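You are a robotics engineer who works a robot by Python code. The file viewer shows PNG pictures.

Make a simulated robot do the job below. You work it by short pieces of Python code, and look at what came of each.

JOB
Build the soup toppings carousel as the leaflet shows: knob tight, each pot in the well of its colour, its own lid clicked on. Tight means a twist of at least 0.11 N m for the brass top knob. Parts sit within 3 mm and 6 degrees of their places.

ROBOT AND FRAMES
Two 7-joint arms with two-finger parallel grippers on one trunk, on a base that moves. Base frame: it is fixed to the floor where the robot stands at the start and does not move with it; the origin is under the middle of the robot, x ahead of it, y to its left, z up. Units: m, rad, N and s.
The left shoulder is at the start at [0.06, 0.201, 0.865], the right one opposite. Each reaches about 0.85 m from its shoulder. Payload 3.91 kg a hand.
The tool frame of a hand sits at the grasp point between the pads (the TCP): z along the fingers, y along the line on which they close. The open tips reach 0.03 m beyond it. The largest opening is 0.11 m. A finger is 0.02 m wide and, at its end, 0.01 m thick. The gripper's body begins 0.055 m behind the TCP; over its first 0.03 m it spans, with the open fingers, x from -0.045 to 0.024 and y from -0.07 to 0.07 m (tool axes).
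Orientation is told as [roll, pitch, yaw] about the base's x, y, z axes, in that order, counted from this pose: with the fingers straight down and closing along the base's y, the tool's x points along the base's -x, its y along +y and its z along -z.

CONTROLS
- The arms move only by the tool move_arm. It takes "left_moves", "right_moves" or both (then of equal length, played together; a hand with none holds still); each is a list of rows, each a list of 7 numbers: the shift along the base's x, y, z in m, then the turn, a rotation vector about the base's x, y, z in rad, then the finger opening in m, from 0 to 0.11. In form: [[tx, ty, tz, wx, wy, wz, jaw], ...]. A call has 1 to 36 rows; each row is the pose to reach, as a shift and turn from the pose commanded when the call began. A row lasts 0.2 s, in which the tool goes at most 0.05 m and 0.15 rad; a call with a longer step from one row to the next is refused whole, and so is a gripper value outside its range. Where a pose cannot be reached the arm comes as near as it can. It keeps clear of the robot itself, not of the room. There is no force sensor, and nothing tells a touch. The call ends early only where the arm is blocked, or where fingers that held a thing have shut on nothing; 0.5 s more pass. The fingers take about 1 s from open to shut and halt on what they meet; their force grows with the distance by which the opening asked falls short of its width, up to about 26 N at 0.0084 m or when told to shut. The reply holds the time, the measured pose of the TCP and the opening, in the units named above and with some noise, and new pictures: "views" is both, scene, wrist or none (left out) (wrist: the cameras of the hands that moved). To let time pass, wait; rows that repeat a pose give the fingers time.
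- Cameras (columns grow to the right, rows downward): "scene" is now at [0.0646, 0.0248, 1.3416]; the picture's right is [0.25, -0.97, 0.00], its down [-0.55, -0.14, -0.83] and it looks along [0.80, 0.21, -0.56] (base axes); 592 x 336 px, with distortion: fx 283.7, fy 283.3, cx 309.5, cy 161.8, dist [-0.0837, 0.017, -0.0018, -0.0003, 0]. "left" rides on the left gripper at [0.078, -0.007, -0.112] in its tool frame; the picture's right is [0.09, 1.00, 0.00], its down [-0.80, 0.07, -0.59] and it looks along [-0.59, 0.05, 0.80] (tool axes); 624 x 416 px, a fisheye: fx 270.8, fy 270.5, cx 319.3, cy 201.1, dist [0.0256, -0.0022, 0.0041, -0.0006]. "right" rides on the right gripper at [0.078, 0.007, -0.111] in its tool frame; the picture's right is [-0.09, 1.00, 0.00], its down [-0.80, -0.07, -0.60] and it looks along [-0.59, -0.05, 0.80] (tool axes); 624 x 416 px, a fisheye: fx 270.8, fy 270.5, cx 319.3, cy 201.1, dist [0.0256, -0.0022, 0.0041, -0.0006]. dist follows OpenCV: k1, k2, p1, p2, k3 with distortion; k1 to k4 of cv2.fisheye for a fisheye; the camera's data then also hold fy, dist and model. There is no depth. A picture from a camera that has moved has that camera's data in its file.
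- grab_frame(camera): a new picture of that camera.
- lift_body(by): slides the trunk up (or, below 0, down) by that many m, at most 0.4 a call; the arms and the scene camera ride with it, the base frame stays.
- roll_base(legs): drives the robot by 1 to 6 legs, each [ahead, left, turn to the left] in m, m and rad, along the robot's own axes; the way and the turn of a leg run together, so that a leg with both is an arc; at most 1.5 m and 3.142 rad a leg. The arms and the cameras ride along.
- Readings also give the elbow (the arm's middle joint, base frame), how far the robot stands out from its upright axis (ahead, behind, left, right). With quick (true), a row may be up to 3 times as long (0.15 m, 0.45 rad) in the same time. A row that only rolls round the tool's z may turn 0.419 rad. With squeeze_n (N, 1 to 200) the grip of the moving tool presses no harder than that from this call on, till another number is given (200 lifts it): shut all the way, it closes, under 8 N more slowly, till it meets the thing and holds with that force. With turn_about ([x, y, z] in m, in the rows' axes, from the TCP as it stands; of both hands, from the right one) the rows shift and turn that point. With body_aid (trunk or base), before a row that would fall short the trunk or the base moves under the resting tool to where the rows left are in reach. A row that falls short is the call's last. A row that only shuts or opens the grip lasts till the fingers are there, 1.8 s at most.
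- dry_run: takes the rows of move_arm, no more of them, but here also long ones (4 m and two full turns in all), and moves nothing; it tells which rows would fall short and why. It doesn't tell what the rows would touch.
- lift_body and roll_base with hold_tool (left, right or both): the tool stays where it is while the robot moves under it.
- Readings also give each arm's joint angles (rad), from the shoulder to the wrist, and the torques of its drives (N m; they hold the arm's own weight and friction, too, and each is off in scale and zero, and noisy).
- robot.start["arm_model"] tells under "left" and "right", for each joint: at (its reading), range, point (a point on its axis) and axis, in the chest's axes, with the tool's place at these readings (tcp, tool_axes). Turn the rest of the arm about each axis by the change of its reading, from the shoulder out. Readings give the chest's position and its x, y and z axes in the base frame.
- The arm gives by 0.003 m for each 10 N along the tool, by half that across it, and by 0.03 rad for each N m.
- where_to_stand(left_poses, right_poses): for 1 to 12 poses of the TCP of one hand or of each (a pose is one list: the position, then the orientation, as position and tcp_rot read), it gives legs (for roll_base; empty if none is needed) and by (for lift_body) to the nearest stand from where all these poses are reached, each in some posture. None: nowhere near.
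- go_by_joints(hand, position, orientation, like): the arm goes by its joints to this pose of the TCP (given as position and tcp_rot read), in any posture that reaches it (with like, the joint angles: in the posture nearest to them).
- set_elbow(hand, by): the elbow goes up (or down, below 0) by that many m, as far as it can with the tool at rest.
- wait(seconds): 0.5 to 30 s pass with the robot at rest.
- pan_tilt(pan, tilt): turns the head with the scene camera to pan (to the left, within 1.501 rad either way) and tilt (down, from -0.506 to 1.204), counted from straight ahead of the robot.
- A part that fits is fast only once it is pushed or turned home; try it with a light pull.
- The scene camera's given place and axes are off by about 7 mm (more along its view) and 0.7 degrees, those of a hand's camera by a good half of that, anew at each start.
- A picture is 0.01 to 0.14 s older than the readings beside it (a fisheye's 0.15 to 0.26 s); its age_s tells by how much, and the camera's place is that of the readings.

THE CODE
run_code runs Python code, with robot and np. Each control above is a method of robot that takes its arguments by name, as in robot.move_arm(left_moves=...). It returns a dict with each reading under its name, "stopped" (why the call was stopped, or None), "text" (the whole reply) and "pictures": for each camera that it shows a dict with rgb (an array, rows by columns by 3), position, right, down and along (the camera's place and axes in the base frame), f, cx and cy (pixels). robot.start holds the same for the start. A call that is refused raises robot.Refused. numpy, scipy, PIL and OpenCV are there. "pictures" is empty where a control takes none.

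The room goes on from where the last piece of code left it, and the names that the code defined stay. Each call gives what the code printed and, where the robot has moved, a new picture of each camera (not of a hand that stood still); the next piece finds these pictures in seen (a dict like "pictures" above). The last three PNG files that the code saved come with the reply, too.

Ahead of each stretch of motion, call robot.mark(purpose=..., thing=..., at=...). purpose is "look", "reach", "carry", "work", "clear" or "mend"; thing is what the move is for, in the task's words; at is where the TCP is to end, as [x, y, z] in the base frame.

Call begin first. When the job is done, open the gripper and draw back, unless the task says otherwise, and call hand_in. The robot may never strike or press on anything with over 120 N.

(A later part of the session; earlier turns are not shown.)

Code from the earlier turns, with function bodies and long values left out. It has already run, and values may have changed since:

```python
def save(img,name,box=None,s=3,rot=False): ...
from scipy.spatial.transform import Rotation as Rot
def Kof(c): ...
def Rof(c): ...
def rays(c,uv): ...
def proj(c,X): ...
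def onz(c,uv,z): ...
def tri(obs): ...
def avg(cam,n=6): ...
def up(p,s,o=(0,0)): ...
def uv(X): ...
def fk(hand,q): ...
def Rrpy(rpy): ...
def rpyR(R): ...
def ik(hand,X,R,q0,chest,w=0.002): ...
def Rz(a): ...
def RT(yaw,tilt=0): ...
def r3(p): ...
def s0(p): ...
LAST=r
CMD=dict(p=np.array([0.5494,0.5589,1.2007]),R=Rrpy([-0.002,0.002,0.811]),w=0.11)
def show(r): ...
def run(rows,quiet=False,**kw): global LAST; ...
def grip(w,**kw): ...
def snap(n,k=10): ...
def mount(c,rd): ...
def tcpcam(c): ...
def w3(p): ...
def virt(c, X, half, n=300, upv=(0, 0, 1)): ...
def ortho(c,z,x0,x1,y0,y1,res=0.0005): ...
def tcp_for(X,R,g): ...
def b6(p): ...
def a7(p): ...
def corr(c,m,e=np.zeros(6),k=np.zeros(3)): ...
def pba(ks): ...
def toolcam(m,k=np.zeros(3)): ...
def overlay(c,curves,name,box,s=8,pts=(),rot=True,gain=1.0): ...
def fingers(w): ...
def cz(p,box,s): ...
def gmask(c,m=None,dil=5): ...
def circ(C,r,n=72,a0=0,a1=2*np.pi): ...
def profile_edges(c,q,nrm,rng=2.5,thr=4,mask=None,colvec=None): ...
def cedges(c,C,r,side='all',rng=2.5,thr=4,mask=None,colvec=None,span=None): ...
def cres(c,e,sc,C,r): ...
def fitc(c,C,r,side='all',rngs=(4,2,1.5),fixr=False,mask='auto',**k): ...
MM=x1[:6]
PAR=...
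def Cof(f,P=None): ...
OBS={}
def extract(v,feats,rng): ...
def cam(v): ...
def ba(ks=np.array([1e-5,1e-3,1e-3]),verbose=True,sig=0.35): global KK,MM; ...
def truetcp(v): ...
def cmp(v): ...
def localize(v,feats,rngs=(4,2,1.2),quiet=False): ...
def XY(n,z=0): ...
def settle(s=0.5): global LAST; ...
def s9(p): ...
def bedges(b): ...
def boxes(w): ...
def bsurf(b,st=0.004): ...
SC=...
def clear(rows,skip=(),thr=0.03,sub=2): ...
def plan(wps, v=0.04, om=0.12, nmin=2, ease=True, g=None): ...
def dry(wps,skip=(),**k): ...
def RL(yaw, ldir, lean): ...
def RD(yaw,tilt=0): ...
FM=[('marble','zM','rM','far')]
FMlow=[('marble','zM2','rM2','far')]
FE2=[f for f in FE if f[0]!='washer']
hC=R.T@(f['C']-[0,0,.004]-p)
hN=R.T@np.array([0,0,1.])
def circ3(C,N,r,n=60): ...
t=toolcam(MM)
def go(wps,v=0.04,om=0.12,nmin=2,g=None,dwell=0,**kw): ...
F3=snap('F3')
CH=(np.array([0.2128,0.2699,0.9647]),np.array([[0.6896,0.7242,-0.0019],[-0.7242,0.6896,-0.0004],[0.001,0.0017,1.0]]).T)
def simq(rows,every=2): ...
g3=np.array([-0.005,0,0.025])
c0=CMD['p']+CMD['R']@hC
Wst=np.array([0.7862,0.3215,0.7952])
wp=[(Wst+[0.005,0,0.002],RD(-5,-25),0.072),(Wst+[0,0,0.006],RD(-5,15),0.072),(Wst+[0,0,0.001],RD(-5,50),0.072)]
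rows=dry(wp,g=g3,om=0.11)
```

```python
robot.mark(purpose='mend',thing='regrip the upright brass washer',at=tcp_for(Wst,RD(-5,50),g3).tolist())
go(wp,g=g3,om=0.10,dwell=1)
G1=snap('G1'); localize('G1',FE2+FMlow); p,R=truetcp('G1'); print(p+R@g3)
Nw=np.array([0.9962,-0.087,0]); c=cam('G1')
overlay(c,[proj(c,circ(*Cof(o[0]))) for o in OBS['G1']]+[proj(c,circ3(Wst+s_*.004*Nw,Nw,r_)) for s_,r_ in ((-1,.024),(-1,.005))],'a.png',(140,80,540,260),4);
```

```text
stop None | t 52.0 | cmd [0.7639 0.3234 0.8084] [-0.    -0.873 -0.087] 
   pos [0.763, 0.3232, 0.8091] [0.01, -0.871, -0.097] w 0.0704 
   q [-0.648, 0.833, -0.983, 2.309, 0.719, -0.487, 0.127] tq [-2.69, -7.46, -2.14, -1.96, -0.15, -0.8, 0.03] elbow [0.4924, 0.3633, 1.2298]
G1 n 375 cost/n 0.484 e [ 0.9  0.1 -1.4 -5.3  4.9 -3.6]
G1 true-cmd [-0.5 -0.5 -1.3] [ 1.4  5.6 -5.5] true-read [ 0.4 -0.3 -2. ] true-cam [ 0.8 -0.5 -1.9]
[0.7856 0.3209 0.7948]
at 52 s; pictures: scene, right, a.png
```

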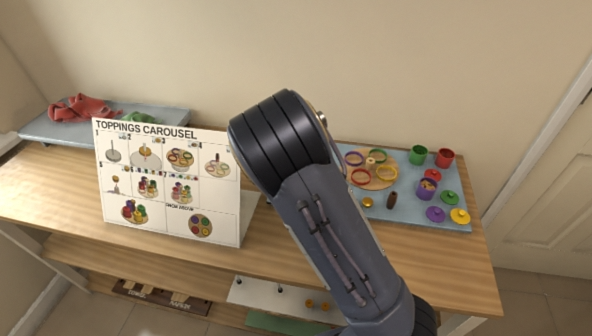

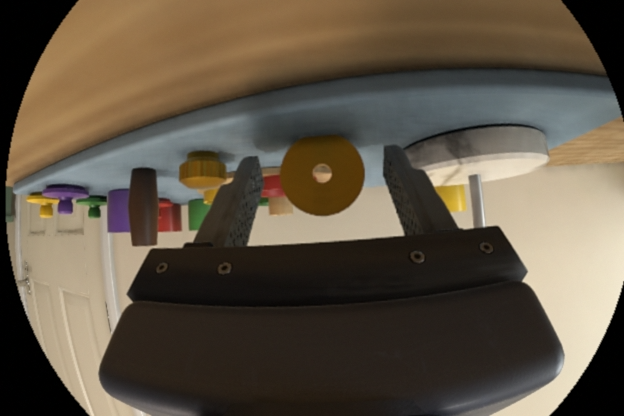

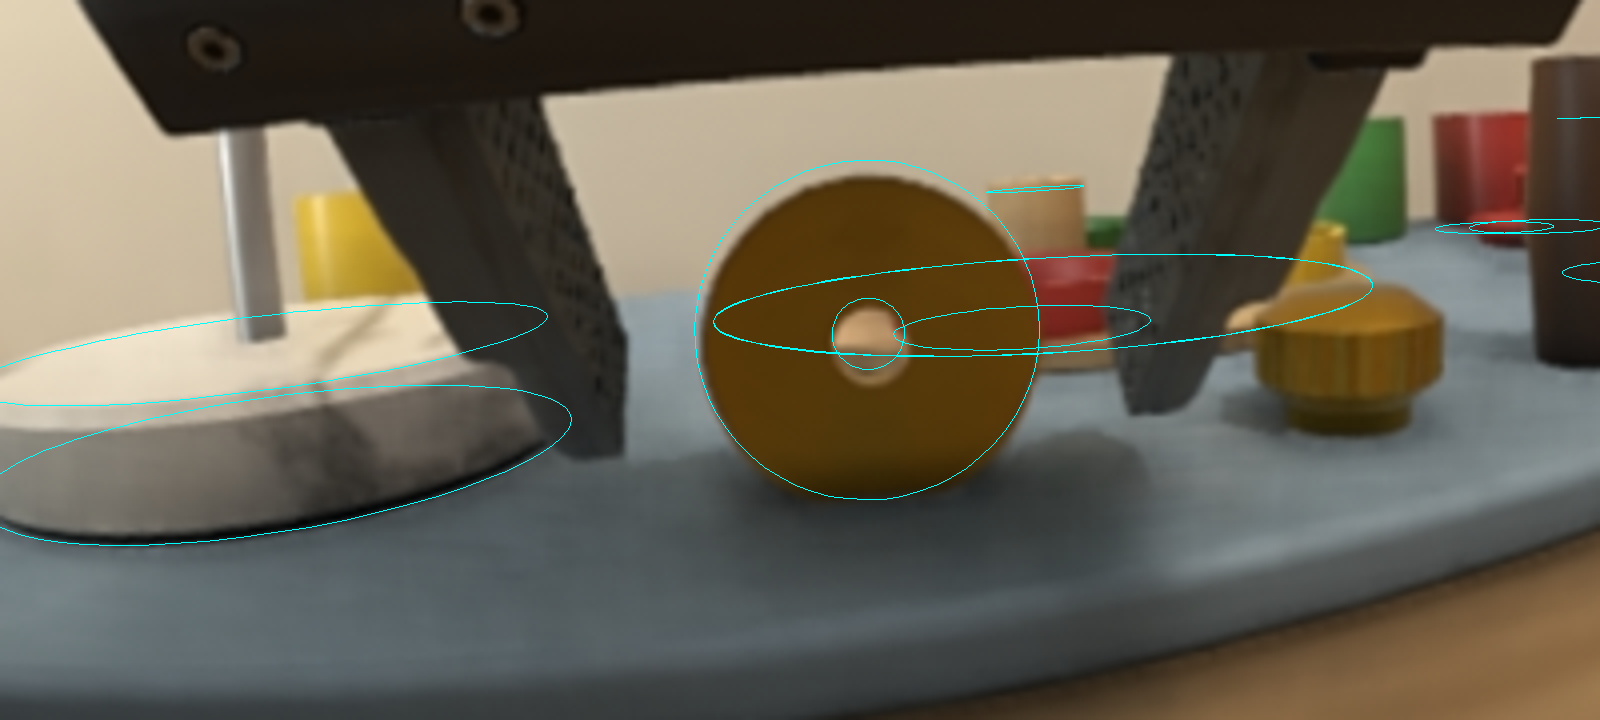

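```python
OBS.pop('G1')
def handcam(view,Rw):
    # camera of a view in a frame with origin at the TCP and tool orientation Rw
    t=toolcam(MM); c=dict(view); c['position']=Rw@t['position']; c['right'],c['down'],c['along']=(Rw@Rof(t)).T; return c
def held(view,Rw,h,r,rtrue=None,**k):
    c=handcam(view,Rw); f=fitc(c,Rw@h,r,**k); C=f['C']
    if rtrue: C=c['position']+(C-c['position'])*rtrue/f['r']
    return Rw.T@C,f['r'],f['rms'],f['n']
Rf=RD(0,-40); upT=Rf.T@np.array([0,0,1.])
h,rr,rms,n=held(G1,Rf,g3+0.001*upT+[0.001,0,0.001],0.024,0.024); print('centre',h-0.004*upT,rr,rms,n,'want',g3)
d=CMD['R']@(h-0.004*upT-g3); print(d*1000)
save(np.clip(G1['rgb']*1.4,0,255),'a.png',(20,135,250,255),7,True)
```

```text
centre [-0.0056  0.0002  0.0287] 0.023982313350073795 0.0888726750463989 77 want [-0.005  0.     0.025]
[ 3.2402 -0.0734 -1.8762]
at 52 s; pictures: a.png
```

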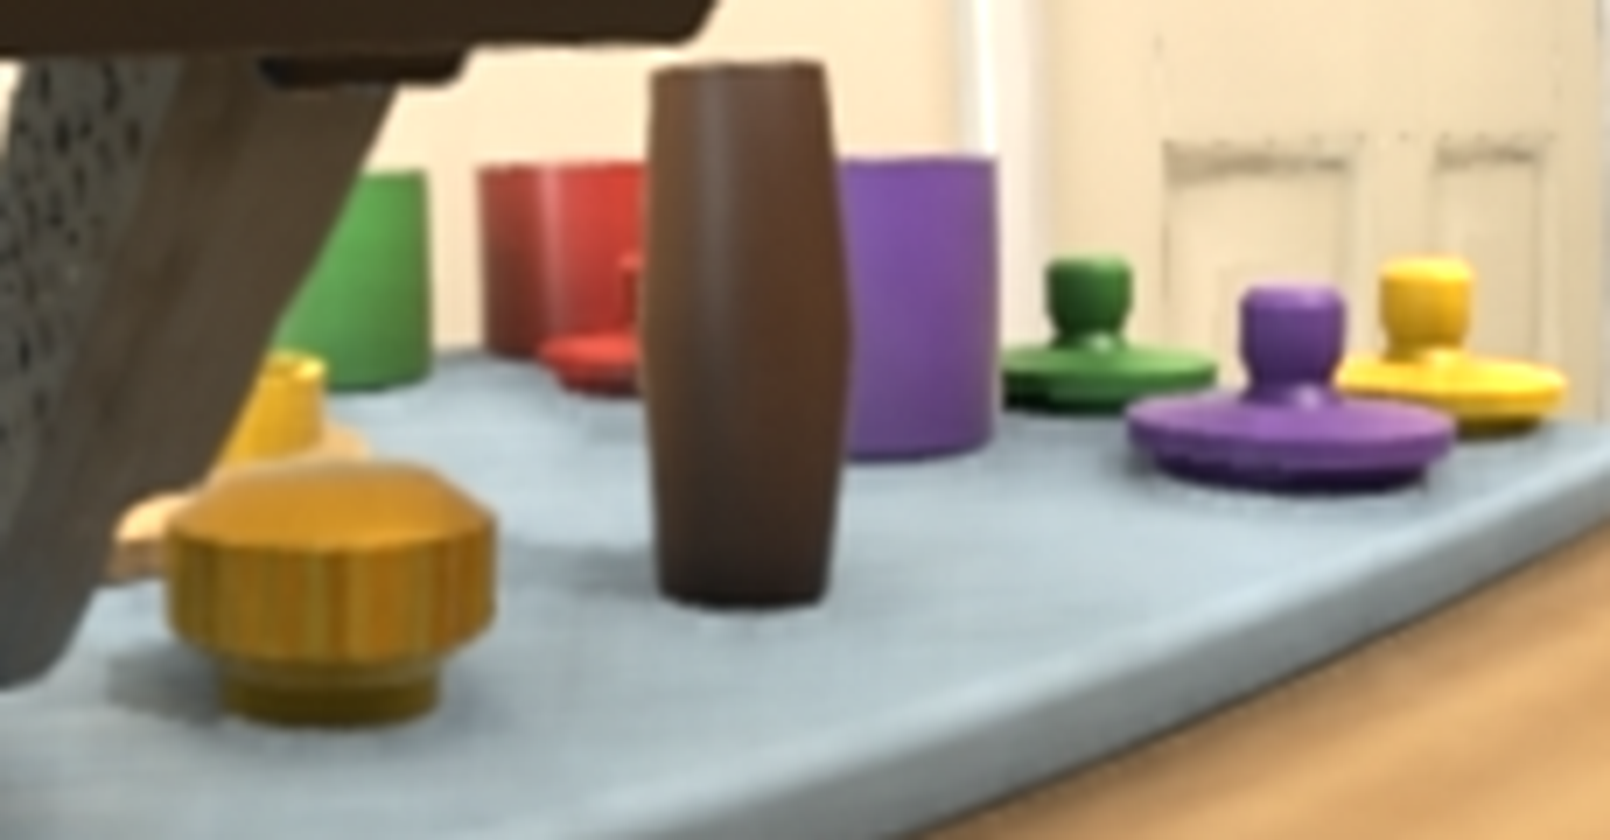

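```python
run([np.r_[d*.6,0,0,0,0.064],np.r_[d,0,0,0,0.056],np.r_[d,0,0,0,0.05],np.r_[d,0,0,0,0.0]])
G2=snap('G2'); h,rr,rms,n=held(G2,Rf,g3+0.004*upT,0.024,0.024); print('centre',h-0.004*upT,rr,rms,n); hW=h
RP=RD(-75,-40); Pc=XY('marble')
c0=CMD['p']+CMD['R']@hW
wp=[(c0+[0,0,0.02],RD(-5,45),None),(c0+[0.012,0.015,0.075],RD(-30,5),None),(Pc+[-0.02,-0.055,0.925],RD(-65,-32),None),(Pc+[0,0,0.928],RP,None)]
rows=dry(wp,g=hW,om=0.12,v=0.025); simq(rows,3)
save(G2,'a.png',(220,90,440,250),5,True)
```

```text
stop None | t 53.9 | cmd [0.7672 0.3234 0.8066] [-0.    -0.873 -0.087] 
   pos [0.7673, 0.3223, 0.806] [0.005, -0.872, -0.088] w 0.0438 
   q [-0.623, 0.836, -0.972, 2.302, 0.7, -0.496, 0.133] tq [-2.64, -7.45, -1.84, -2.11, -0.1, -0.51, -0.01] elbow [0.4976, 0.3639, 1.2293]
centre [-0.0059  0.0003  0.0246] 0.02395969013222898 0.08324230570137706 47
20 rows: every row is in reach
clearance mm: {'mat': (13.3, 'f+', 0.5), 'post': (9.0, 'f+', 19.5)}
0 [-0.68  0.82 -1.04  2.28  0.74 -0.39  0.08] 0.0
3 [-0.86  0.86 -1.43  2.11  0.71  0.27  0.08] 0.0
6 [-0.75  0.9  -1.51  1.83  0.64  0.83  0.32] 0.0
9 [-0.57  0.87 -1.48  1.59  0.66  1.21  0.5 ] 0.0
12 [-0.39  0.81 -1.41  1.42  0.78  1.48  0.69] 0.0
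15 [-0.27  0.77 -1.33  1.36  0.96  1.59  0.88] 0.0
18 [-0.23  0.79 -1.26  1.33  1.16  1.55  1.07] 0.0
19 [-0.23  0.8  -1.25  1.32  1.18  1.53  1.09] 0.0
at 54 s; pictures: scene, right, a.png
```

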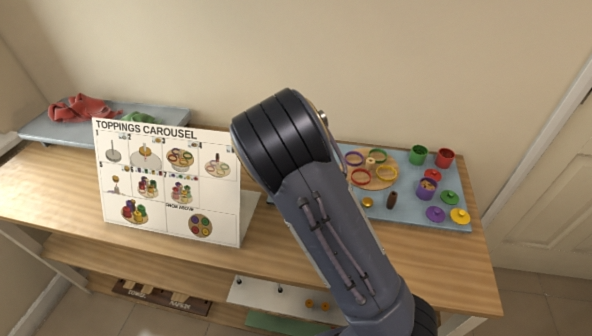

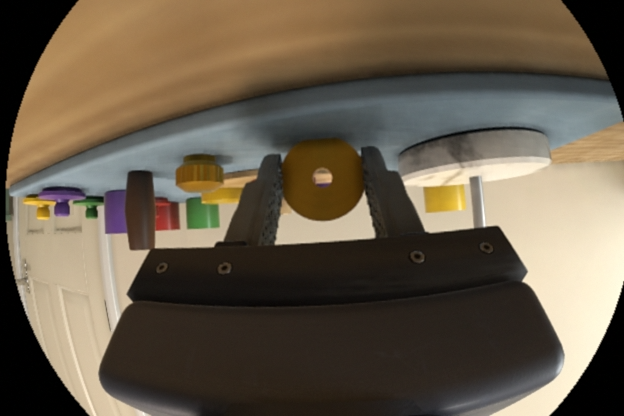

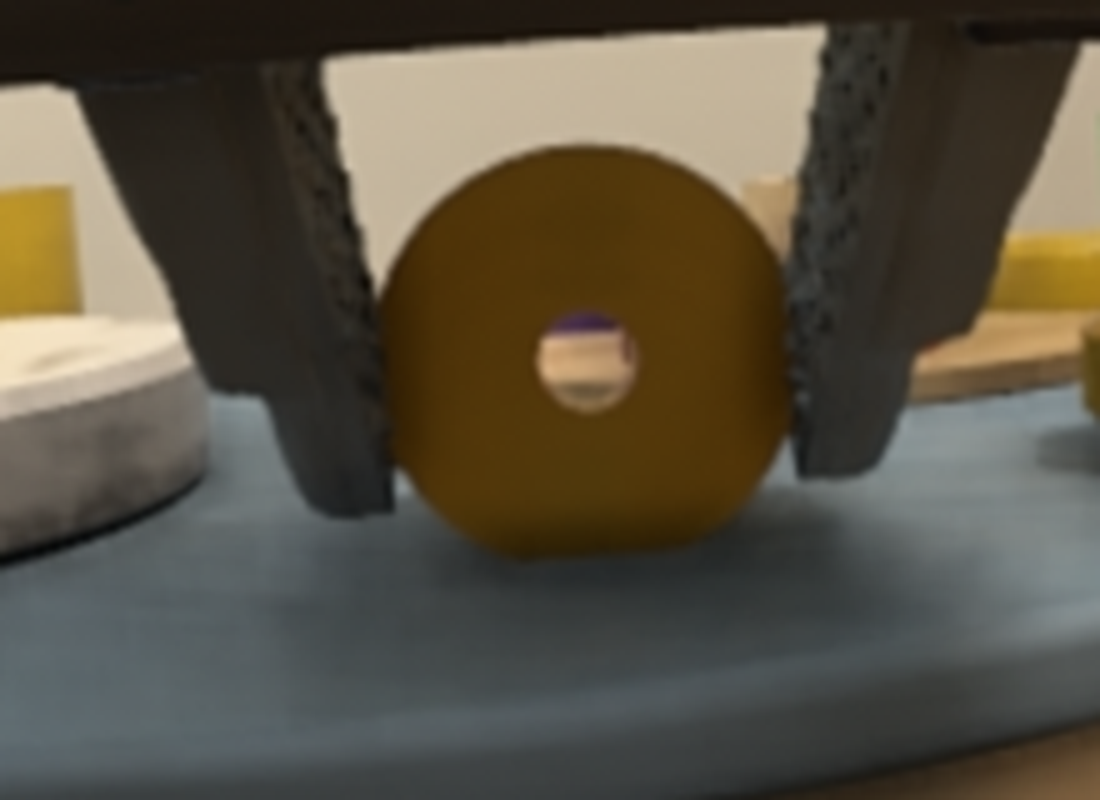

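```python
robot.mark(purpose='carry',thing='brass washer onto the post',at=tcp_for(Pc+[0,0,0.805],RP,hW).tolist())
wp[-1]=(Pc+[0,0,0.922],RP,None); wp[-2]=(Pc+[-0.02,-0.055,0.932],RD(-65,-32),None)
go(wp,g=hW,om=0.12,v=0.025,dwell=1)
H1=snap('H1'); localize('H1',FE2+FM); p,R=truetcp('H1')
h,rr,rms,n=held(H1,Rf,hW,0.024,0.024); print(h,hW,rr,rms); print('washer top',p+R@h,Pc)
c=cam('H1'); overlay(c,[proj(c,circ(*Cof(o[0]))) for o in OBS['H1']]+[proj(c,circ(XY('marble',0.908),0.0027))],'a.png',(240,90,420,250),7);
```

```text
stop None | t 58.3 | cmd [0.843  0.4247 0.9406] [ 0.     0.698 -1.309] 
   pos [0.8425, 0.4222, 0.9408] [-0.006, 0.698, -1.31] w 0.0438 
   q [-0.237, 0.829, -1.293, 1.34, 1.222, 1.557, 1.065] tq [-4.52, -12.35, -3.11, -5.33, 0.67, 0.5, -0.01] elbow [0.5807, 0.3311, 1.1997]
H1 n 132 cost/n 0.18 e [ 0.5 -1.7 -1.2 -3.6 -2.8  4.2]
H1 true-cmd [ 0.7 -3.3 -1. ] [-5.8  0.5  6.2] true-read [ 1.2 -0.8 -1.1] true-cam [ 0.9 -2.2 -1.2]
[-0.0032  0.0004  0.0213] [-0.0033  0.0003  0.0215] 0.024038323065173586 0.08685418829648064
washer top [0.841  0.4323 0.9212] [0.8404 0.4357 0.    ]
at 58 s; pictures: scene, right, a.png
```

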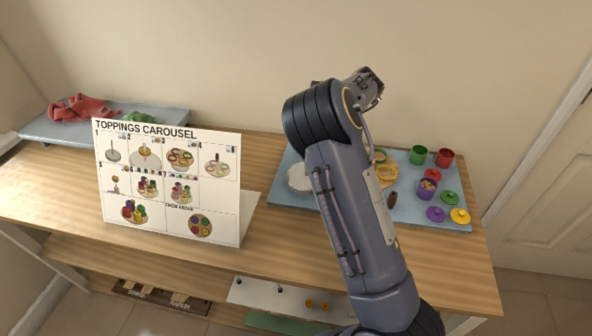

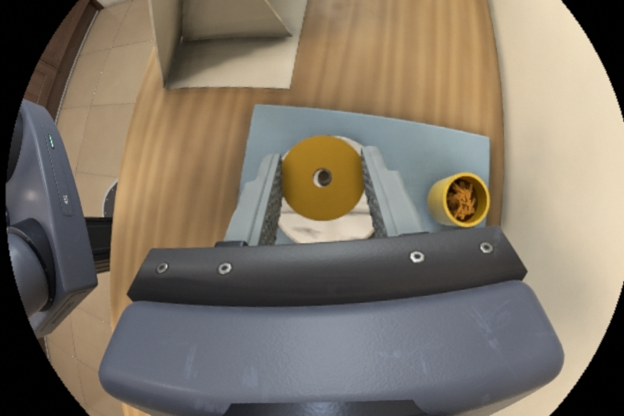

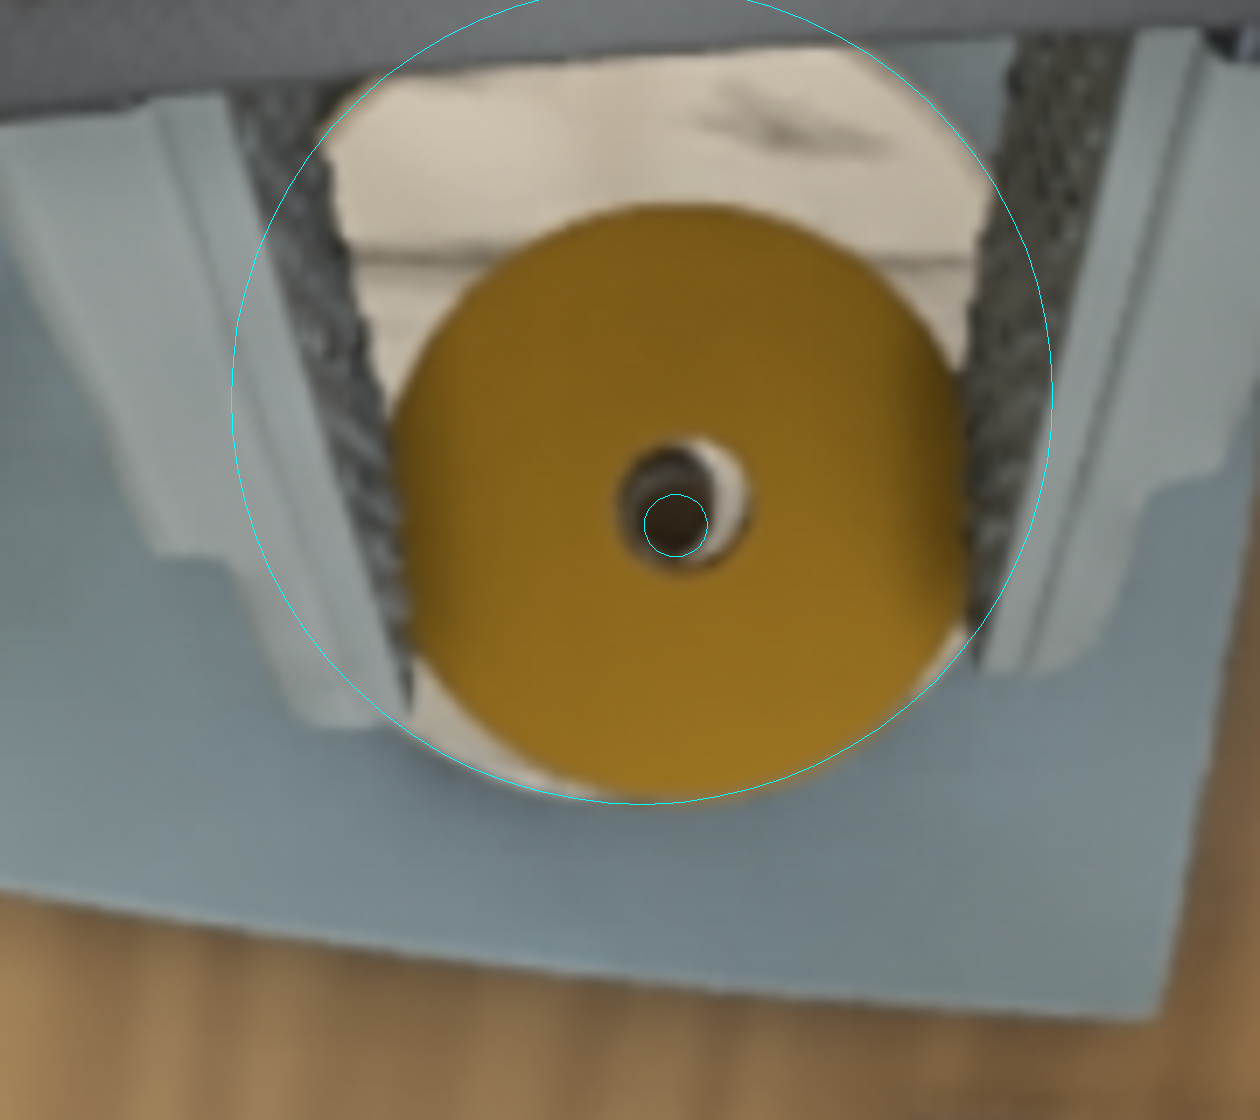

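```python
go([(CMD['p']+[-0.0005,0.0025,-0.003],None,None),(CMD['p']+[-0.0005,0.0025,-0.0135],None,None)],v=0.005,dwell=1)
H2=snap('H2'); localize('H2',FE2+FM); p,R=truetcp('H2')
h,rr,rms,n=held(H2,Rf,hW,0.024,0.024); print(h,hW,rr,rms); print('washer top',p+R@h,Pc)
c=cam('H2'); overlay(c,[proj(c,circ(XY('marble',0.908),0.0027))],'a.png',(275,130,370,225),10);
```

```text
stop None | t 60.0 | cmd [0.8425 0.4272 0.9271] [ 0.     0.698 -1.309] 
   pos [0.8423, 0.4268, 0.9266] [-0.004, 0.697, -1.307] w 0.0438 
   q [-0.232, 0.859, -1.295, 1.354, 1.248, 1.546, 1.04] tq [-5.28, -12.83, -2.81, -5.09, 0.86, 0.59, -0.01] elbow [0.5836, 0.3374, 1.1949]
H2 n 121 cost/n 0.125 e [ 1.  -1.  -0.7 -2.2 -1.1  0.4]
H2 true-cmd [ 1.4 -1.2 -1.1] [-4.9  0.6  2.9] true-read [ 1.6 -0.7 -0.6] true-cam [ 1.2 -1.3 -0.7]
[-0.0031  0.0003  0.0212] [-0.0033  0.0003  0.0215] 0.02405969921783815 0.12925804745572717
washer top [0.8412 0.4369 0.9077] [0.8404 0.4357 0.    ]
at 60 s; pictures: scene, right, a.png
```

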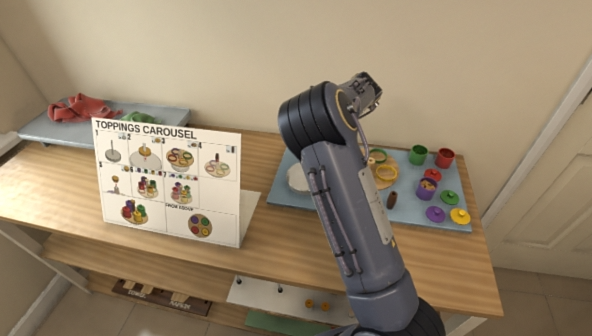

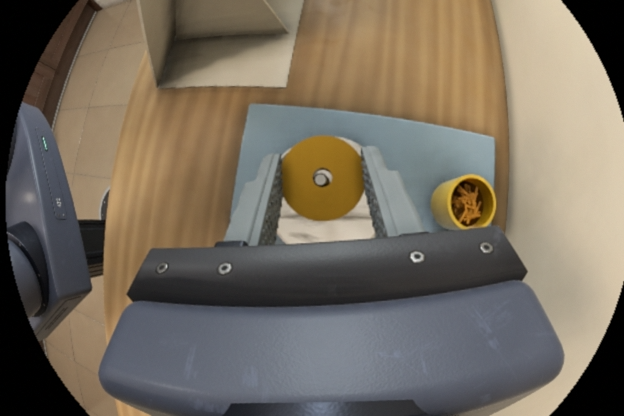

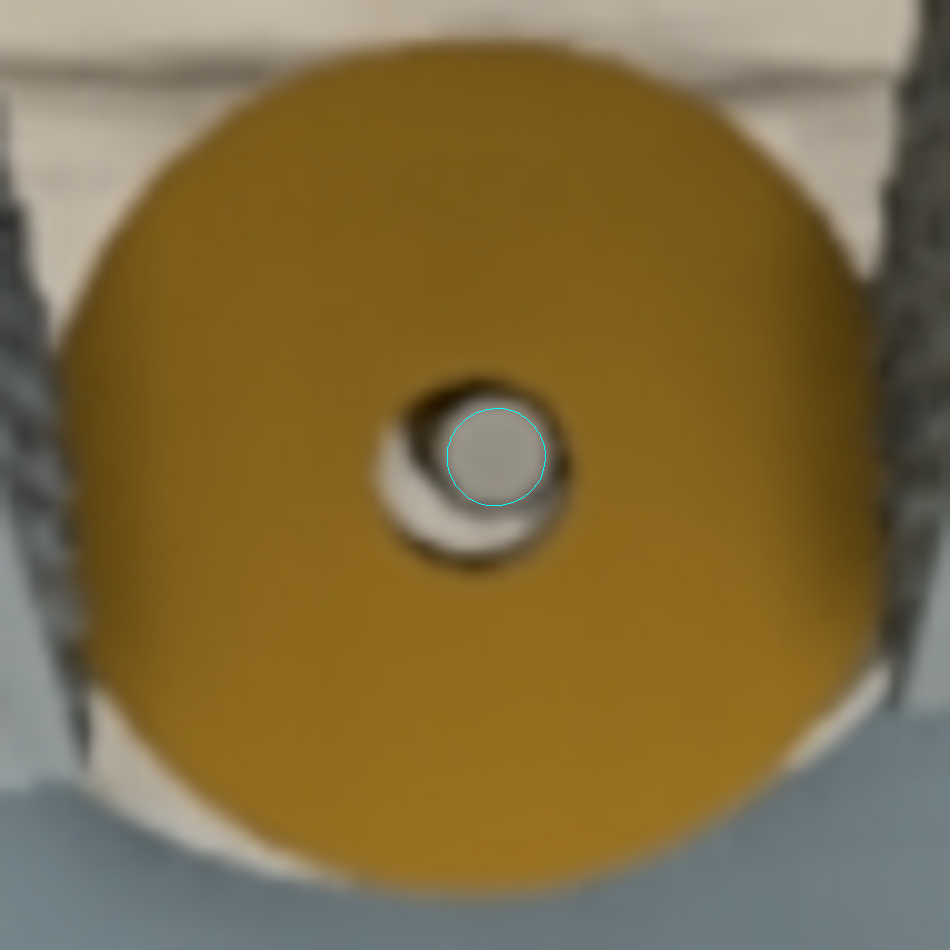

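```python
wp=[(CMD['p']+[-0.0008,-0.0012,-0.003],None,None),(CMD['p']+[-0.0008,-0.0012,-0.1015],None,None)]
dry(wp,v=[0.004,0.012])
go(wp,v=[0.004,0.012],dwell=1)
H3=snap('H3'); localize('H3',FE2+FM); p,R=truetcp('H3')
h,rr,rms,n=held(H3,Rf,hW,0.024,0.024); print(h,hW,rr,rms); print('washer top',p+R@h,Pc)
```

```text
12 rows: every row is in reach
clearance mm: {'post': (-4.0, 'f+', 1.0), 'marble': (4.0, 'f+', 12.0), 'mat': (25.3, 'f+', 12.0)}
stop None | t 62.6 | cmd [0.8417 0.426  0.8256] [ 0.     0.698 -1.309] 
   pos [0.8412, 0.4238, 0.8254] [-0.003, 0.698, -1.306] w 0.0438 
   q [-0.115, 0.997, -1.168, 1.428, 1.354, 1.421, 0.859] tq [-4.57, -13.77, -2.82, -3.4, 0.35, 0.52, 0.03] elbow [0.6159, 0.3544, 1.1501]
H3 n 220 cost/n 0.144 e [ 1.8 -0.2  2.9 -1.3  0.8  0.5]
H3 true-cmd [ 1.7 -1.4  2.8] [-2.4  1.9  2.9] true-read [2.2 0.8 3. ] true-cam [ 1.7 -0.4  2.9]
[-0.003   0.0004  0.021 ] [-0.0033  0.0003  0.0215] 0.024103625506555287 0.11166816584884254
washer top [0.8408 0.4355 0.8104] [0.8404 0.4357 0.    ]
at 63 s; pictures: scene, right
```

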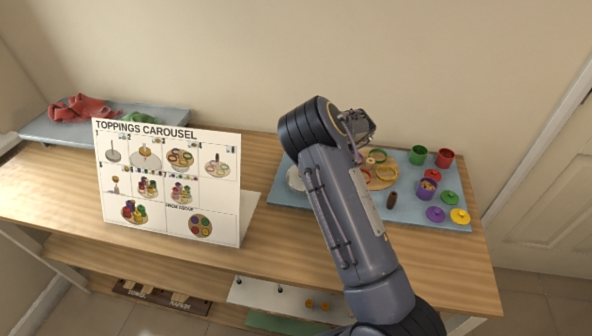

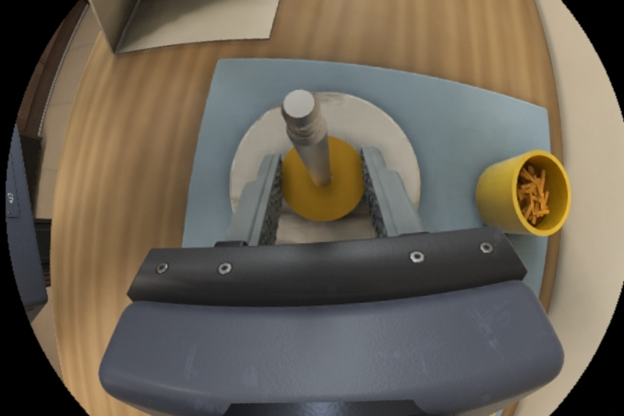

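```python
for v in ('H1','H3'): OBS.pop(v,None)
_clear=clear
def clear(rows,skip=(),**k):
    rows=np.array(rows); w0=CMD['w']
    if CMD['w']<LAST['right_width']-0.004:
        rows[:,6]=np.maximum(rows[:,6],LAST['right_width']); CMD['w']=LAST['right_width']
    try: _clear(rows,skip,**k)
    finally: CMD['w']=w0
run([[0,0,-0.0015,0,0,0,0.0],[0,0,-0.0015,0,0,0,0.058]])
SC['washer']=(*XY('marble')[:2],.024,.793,.801)
gT=np.array([-0.002,0,0.019]); RTr=RD(-66,-31); Tc=XY('tray')
robot.mark(purpose='reach',thing='wooden tray, by its hub',at=tcp_for(Tc+[0,0,0.805],RTr,gT).tolist())
c0=CMD['p']+CMD['R']@gT
wp=[(c0+[0.004,-0.015,0.02],RD(-75,-39),0.058),(c0+[0.02,-0.06,0.035],RD(-72,-36),0.052),(Tc+[0,0.005,0.84],RTr,0.046),(Tc+[0,0,0.824],RTr,0.046)]
dry(wp,g=gT,v=0.03)
```

```text
stop None | t 63.5 | cmd [0.8417 0.426  0.8241] [ 0.     0.698 -1.309] 
   pos [0.8426, 0.4234, 0.8251] [0.001, 0.701, -1.309] w 0.0576 
   q [-0.117, 1.009, -1.187, 1.426, 1.375, 1.435, 0.853] tq [-4.31, -11.53, -2.63, -2.17, -0.43, 0.58, -0.1] elbow [0.616, 0.3583, 1.1481]
10 rows: every row is in reach
clearance mm: {'post': (23.7, 'f+', 1.0), 'mat': (28.3, 'f+', 0.5), 'marble': (7.0, 'f+', 0.5), 'washer': (3.7, 'f+', 0.5), 'hub': (9.4, 'f-', 10.0), 'wall': (25.7, 'wrist', 9.0), 'tray': (23.8, 'f+', 10.0)}
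at 64 s; pictures: scene, right
```

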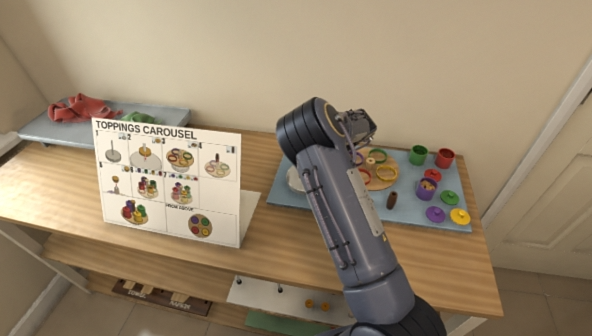

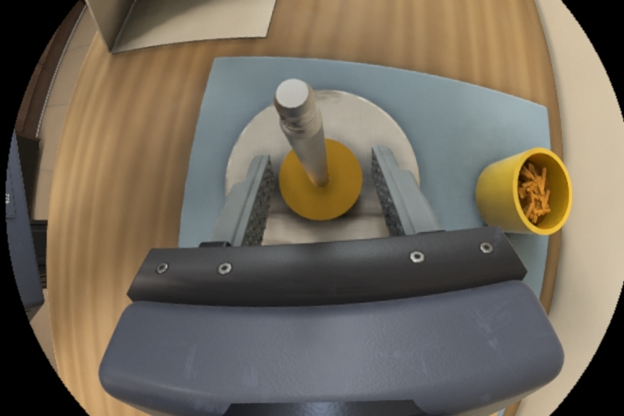

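```python
H4=snap('H4')
go(wp,g=gT,v=[0.02,0.03,0.03,0.012])
I1=snap('I1'); FS=[f for f in FE2 if f[0]!='marble']; localize('I1',FS); p,R=truetcp('I1'); print(p+R@gT,Tc)
c=cam('I1'); f=fitc(c,XY('marble',0.801),0.024,rngs=(3,2,1.5)); print(f and (f['C'],f['r'],f['n']))
save(H4,'a.png',(240,60,400,230),6,True)
overlay(c,[proj(c,circ(*Cof(o[0]))) for o in OBS['I1']],'b.png',(140,0,540,260),4);
```

```text
stop None | t 66.5 | cmd [0.9406 0.2441 0.8413] [ 0.     0.541 -1.152] 
   pos [0.9399, 0.2424, 0.84] [0.002, 0.54, -1.152] w 0.0469 
   q [0.375, 1.025, -1.203, 0.902, 1.173, 1.717, 0.754] tq [-4.48, -17.3, -3.29, -3.93, 0.23, 0.55, 0.0] elbow [0.7001, 0.2577, 1.0901]
I1 n 426 cost/n 0.404 e [ 1.7  1.1 -1.3 -0.7  1.7 -0.9]
I1 true-cmd [ 1.5 -0.7 -2. ] [-1.8 -0.6 -4. ] true-read [ 2.2  1.  -0.6] true-cam [ 1.5  1.  -1.3]
[0.9388 0.2508 0.822 ] [0.9374 0.2515 0.    ]
None
at 67 s; pictures: scene, right, a.png, b.png
```

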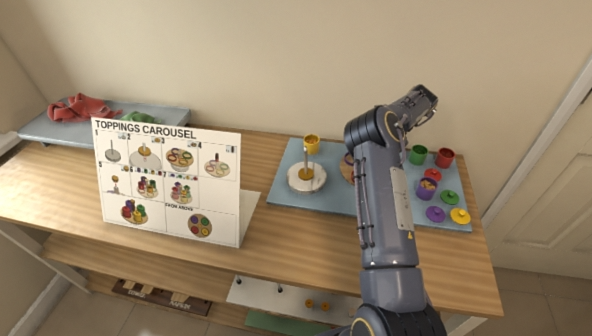

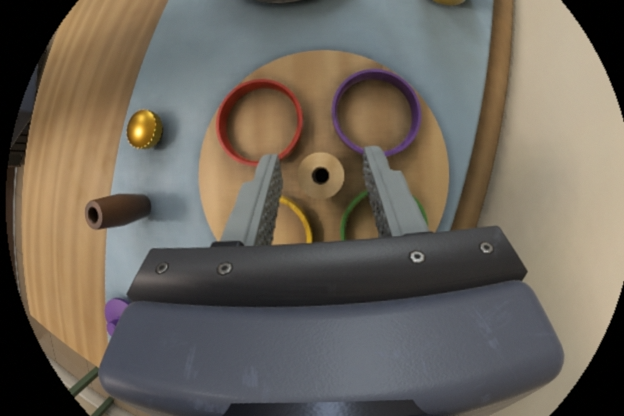

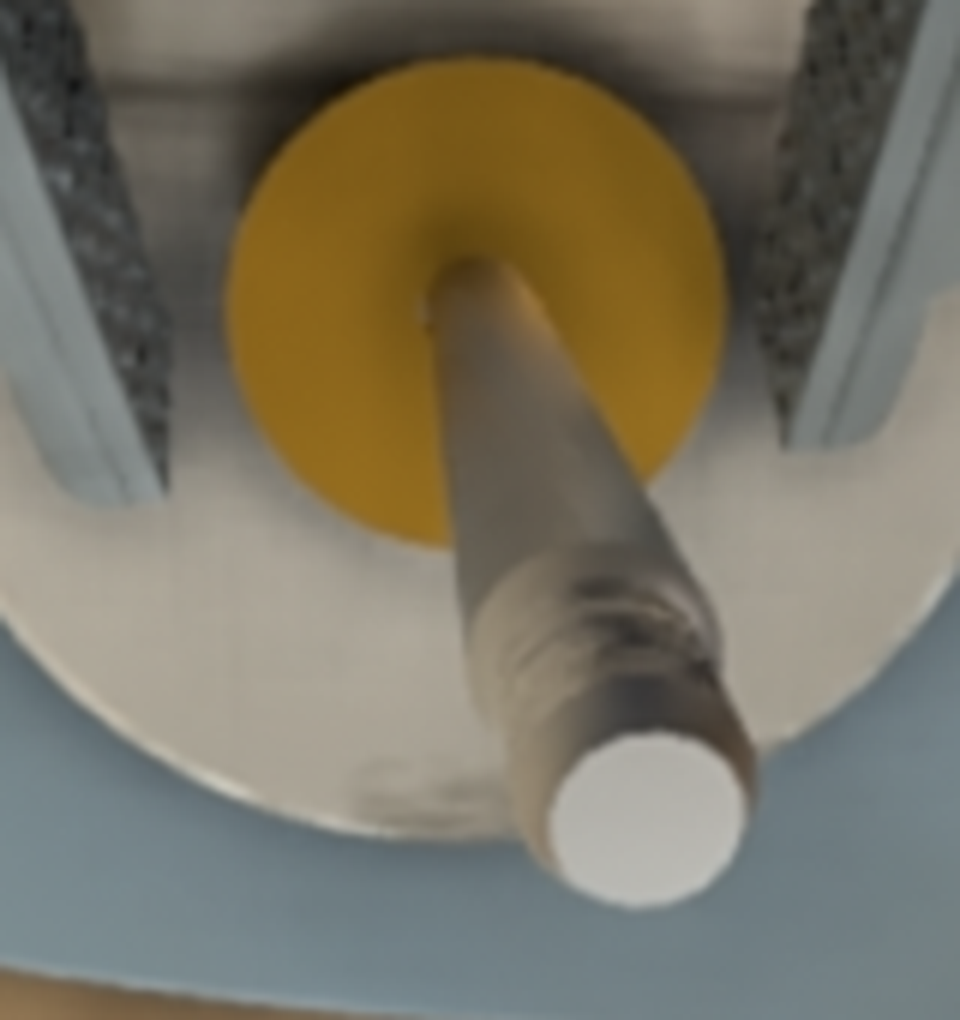

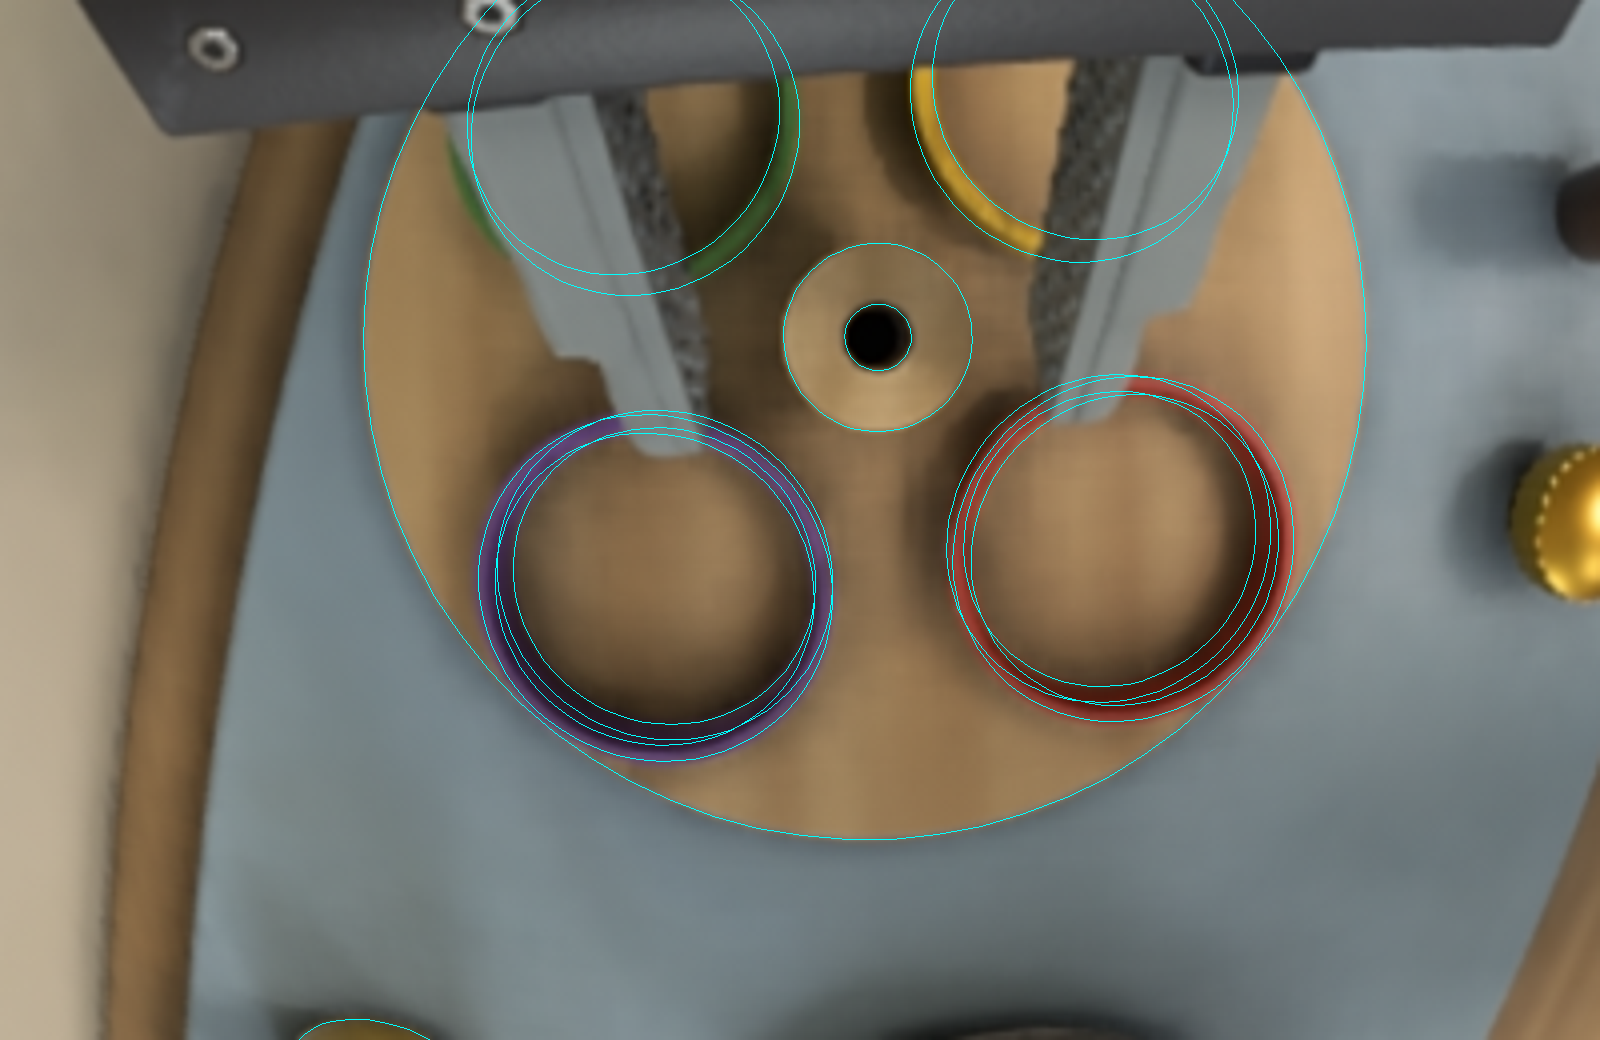

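```python
RTr=RD(-87,-31); off=(p+R@gT)-(CMD['p']+CMD['R']@gT); off[2]=-0.0013
wp=[(Tc+[0,0,0.805]-off,RTr,0.036)]; dry(wp,g=gT)
go(wp,g=gT,om=0.1)
grip(0.0)
I2=snap('I2')
h,rr,rms,n=held(I2,RTr,gT+0.002*(RTr.T@[0,0,1]),0.005,mask=None,rngs=(3,2,1.5)); print(h,rr,rms,n)
save(I2,'a.png',(140,0,540,260),4,True)
```

```text
6 rows: every row is in reach
clearance mm: {'wall': (28.2, 'wrist', 0.5), 'tray': (6.1, 'f+', 6.0), 'hub': (2.7, 'f+', 6.0), 'mat': (21.9, 'f+', 6.0)}
stop None | t 68.3 | cmd [0.9363 0.2441 0.8236] [ 0.     0.541 -1.518] 
   pos [0.936, 0.2421, 0.8231] [0.005, 0.542, -1.518] w 0.0352 
   q [0.274, 0.988, -1.243, 1.168, 1.283, 1.511, 0.913] tq [-3.91, -15.18, -3.6, -4.29, 0.31, 0.57, -0.04] elbow [0.6863, 0.2765, 1.1145]
stop None | t 69.1 | cmd [0.9363 0.2441 0.8236] [ 0.     0.541 -1.518] 
   pos [0.9358, 0.2422, 0.8231] [0.003, 0.542, -1.518] w 0.0256 
   q [0.274, 0.988, -1.243, 1.166, 1.283, 1.513, 0.915] tq [-4.16, -15.64, -3.72, -4.17, 0.39, 0.48, -0.02] elbow [0.6863, 0.2765, 1.1145]
[-0.0008  0.0002  0.0174] 0.005057523797455747 0.06591633920946684 23
at 69 s; pictures: scene, right, a.png
```

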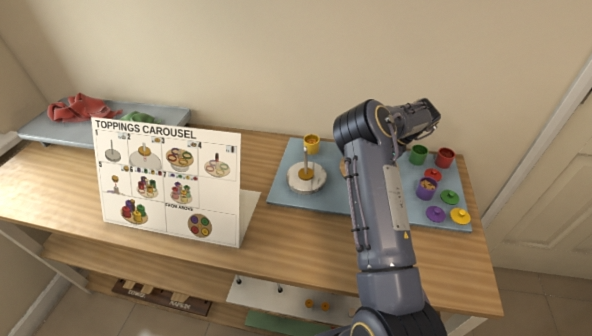

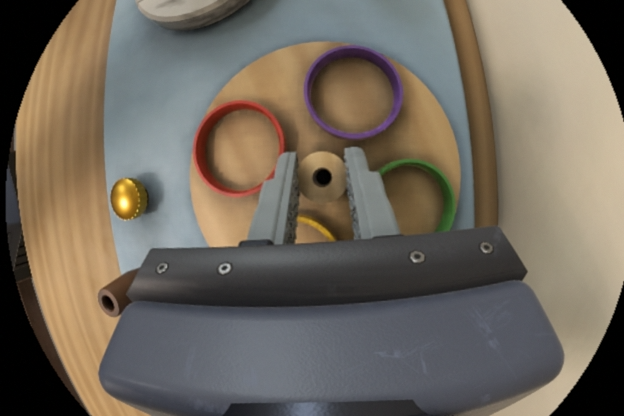

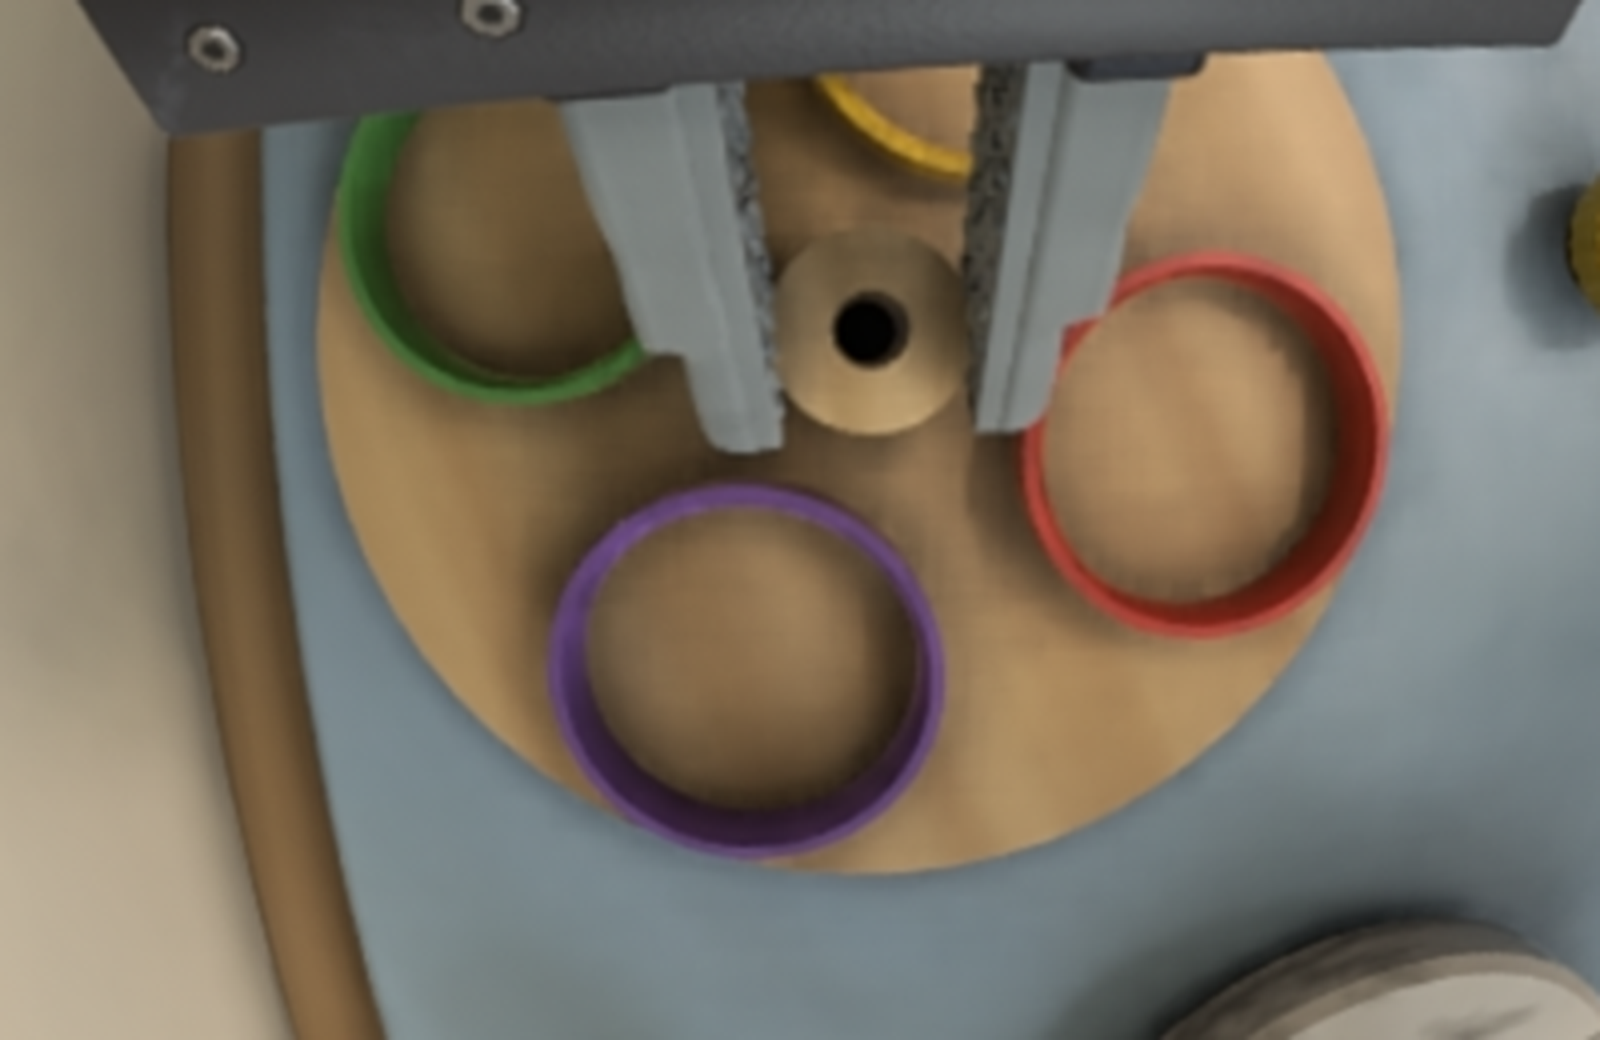

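```python
localize('I2',FS); p,R=truetcp('I2'); hT=R.T@(Tc+[0,0,PAR['zH']]-p); upTr=R.T@np.array([0,0,1.]); print(hT,upTr)
RTp=RD(-105,-31); off=np.array([0.0013,-0.0008,-0.0015])
robot.mark(purpose='carry',thing='wooden tray onto the post',at=tcp_for(Pc+[0,0,0.837],RTp,hT).tolist())
c0=CMD['p']+CMD['R']@hT
wp=[(c0+[0,0,0.03],RTr,None),(Tc*.8+Pc*.2+[0,0,0.935],RD(-92,-31),None),(Tc*.55+Pc*.45+[0,0,0.966],RD(-97,-31),None),(Tc*.07+Pc*.93+[0,0,0.96]-off,RTp,None),(Pc+[0,0,0.95]-off,RTp,None)]
V_=[0.015,0.03,0.03,0.03,0.007]
rows=dry(wp,g=hT,v=V_,skip=('tray','hub'))
go(wp,g=hT,v=V_)
J1=snap('J1',20); SJ=avg('scene')
save(np.clip(np.hstack([I2['rgb'][140:215,285:360],J1['rgb'][140:215,285:360]])*1.3,0,255),'a.png',None,10,True)
save(SJ,'b.png',(250,100,380,215),8)
```

```text
I2 n 410 cost/n 0.561 e [ 1.6 -0.5  1.9  1.2  1.7  3.3]
I2 true-cmd [ 1.2 -1.   1.2] [ 3.  -0.1  3.6] true-read [1.7 0.9 1.7] true-cam [ 1.4 -0.3  1.9]
[-0.002   0.0003  0.0195] [ 0.5176  0.0003 -0.8556]
16 rows: every row is in reach
clearance mm: {'mat': (23.7, 'f+', 0.5)}
stop None | t 72.6 | cmd [0.8366 0.4285 0.9692] [-0.     0.541 -1.833] 
   pos [0.8364, 0.4281, 0.9694] [0.003, 0.539, -1.832] w 0.0256 
   q [-0.576, 0.869, -1.602, 1.522, 1.229, 1.311, 1.541] tq [-4.6, -9.62, -3.97, -5.19, 0.72, 0.04, 0.0] elbow [0.5067, 0.3685, 1.2167]
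at 73 s; pictures: scene, right, a.png, b.png
```

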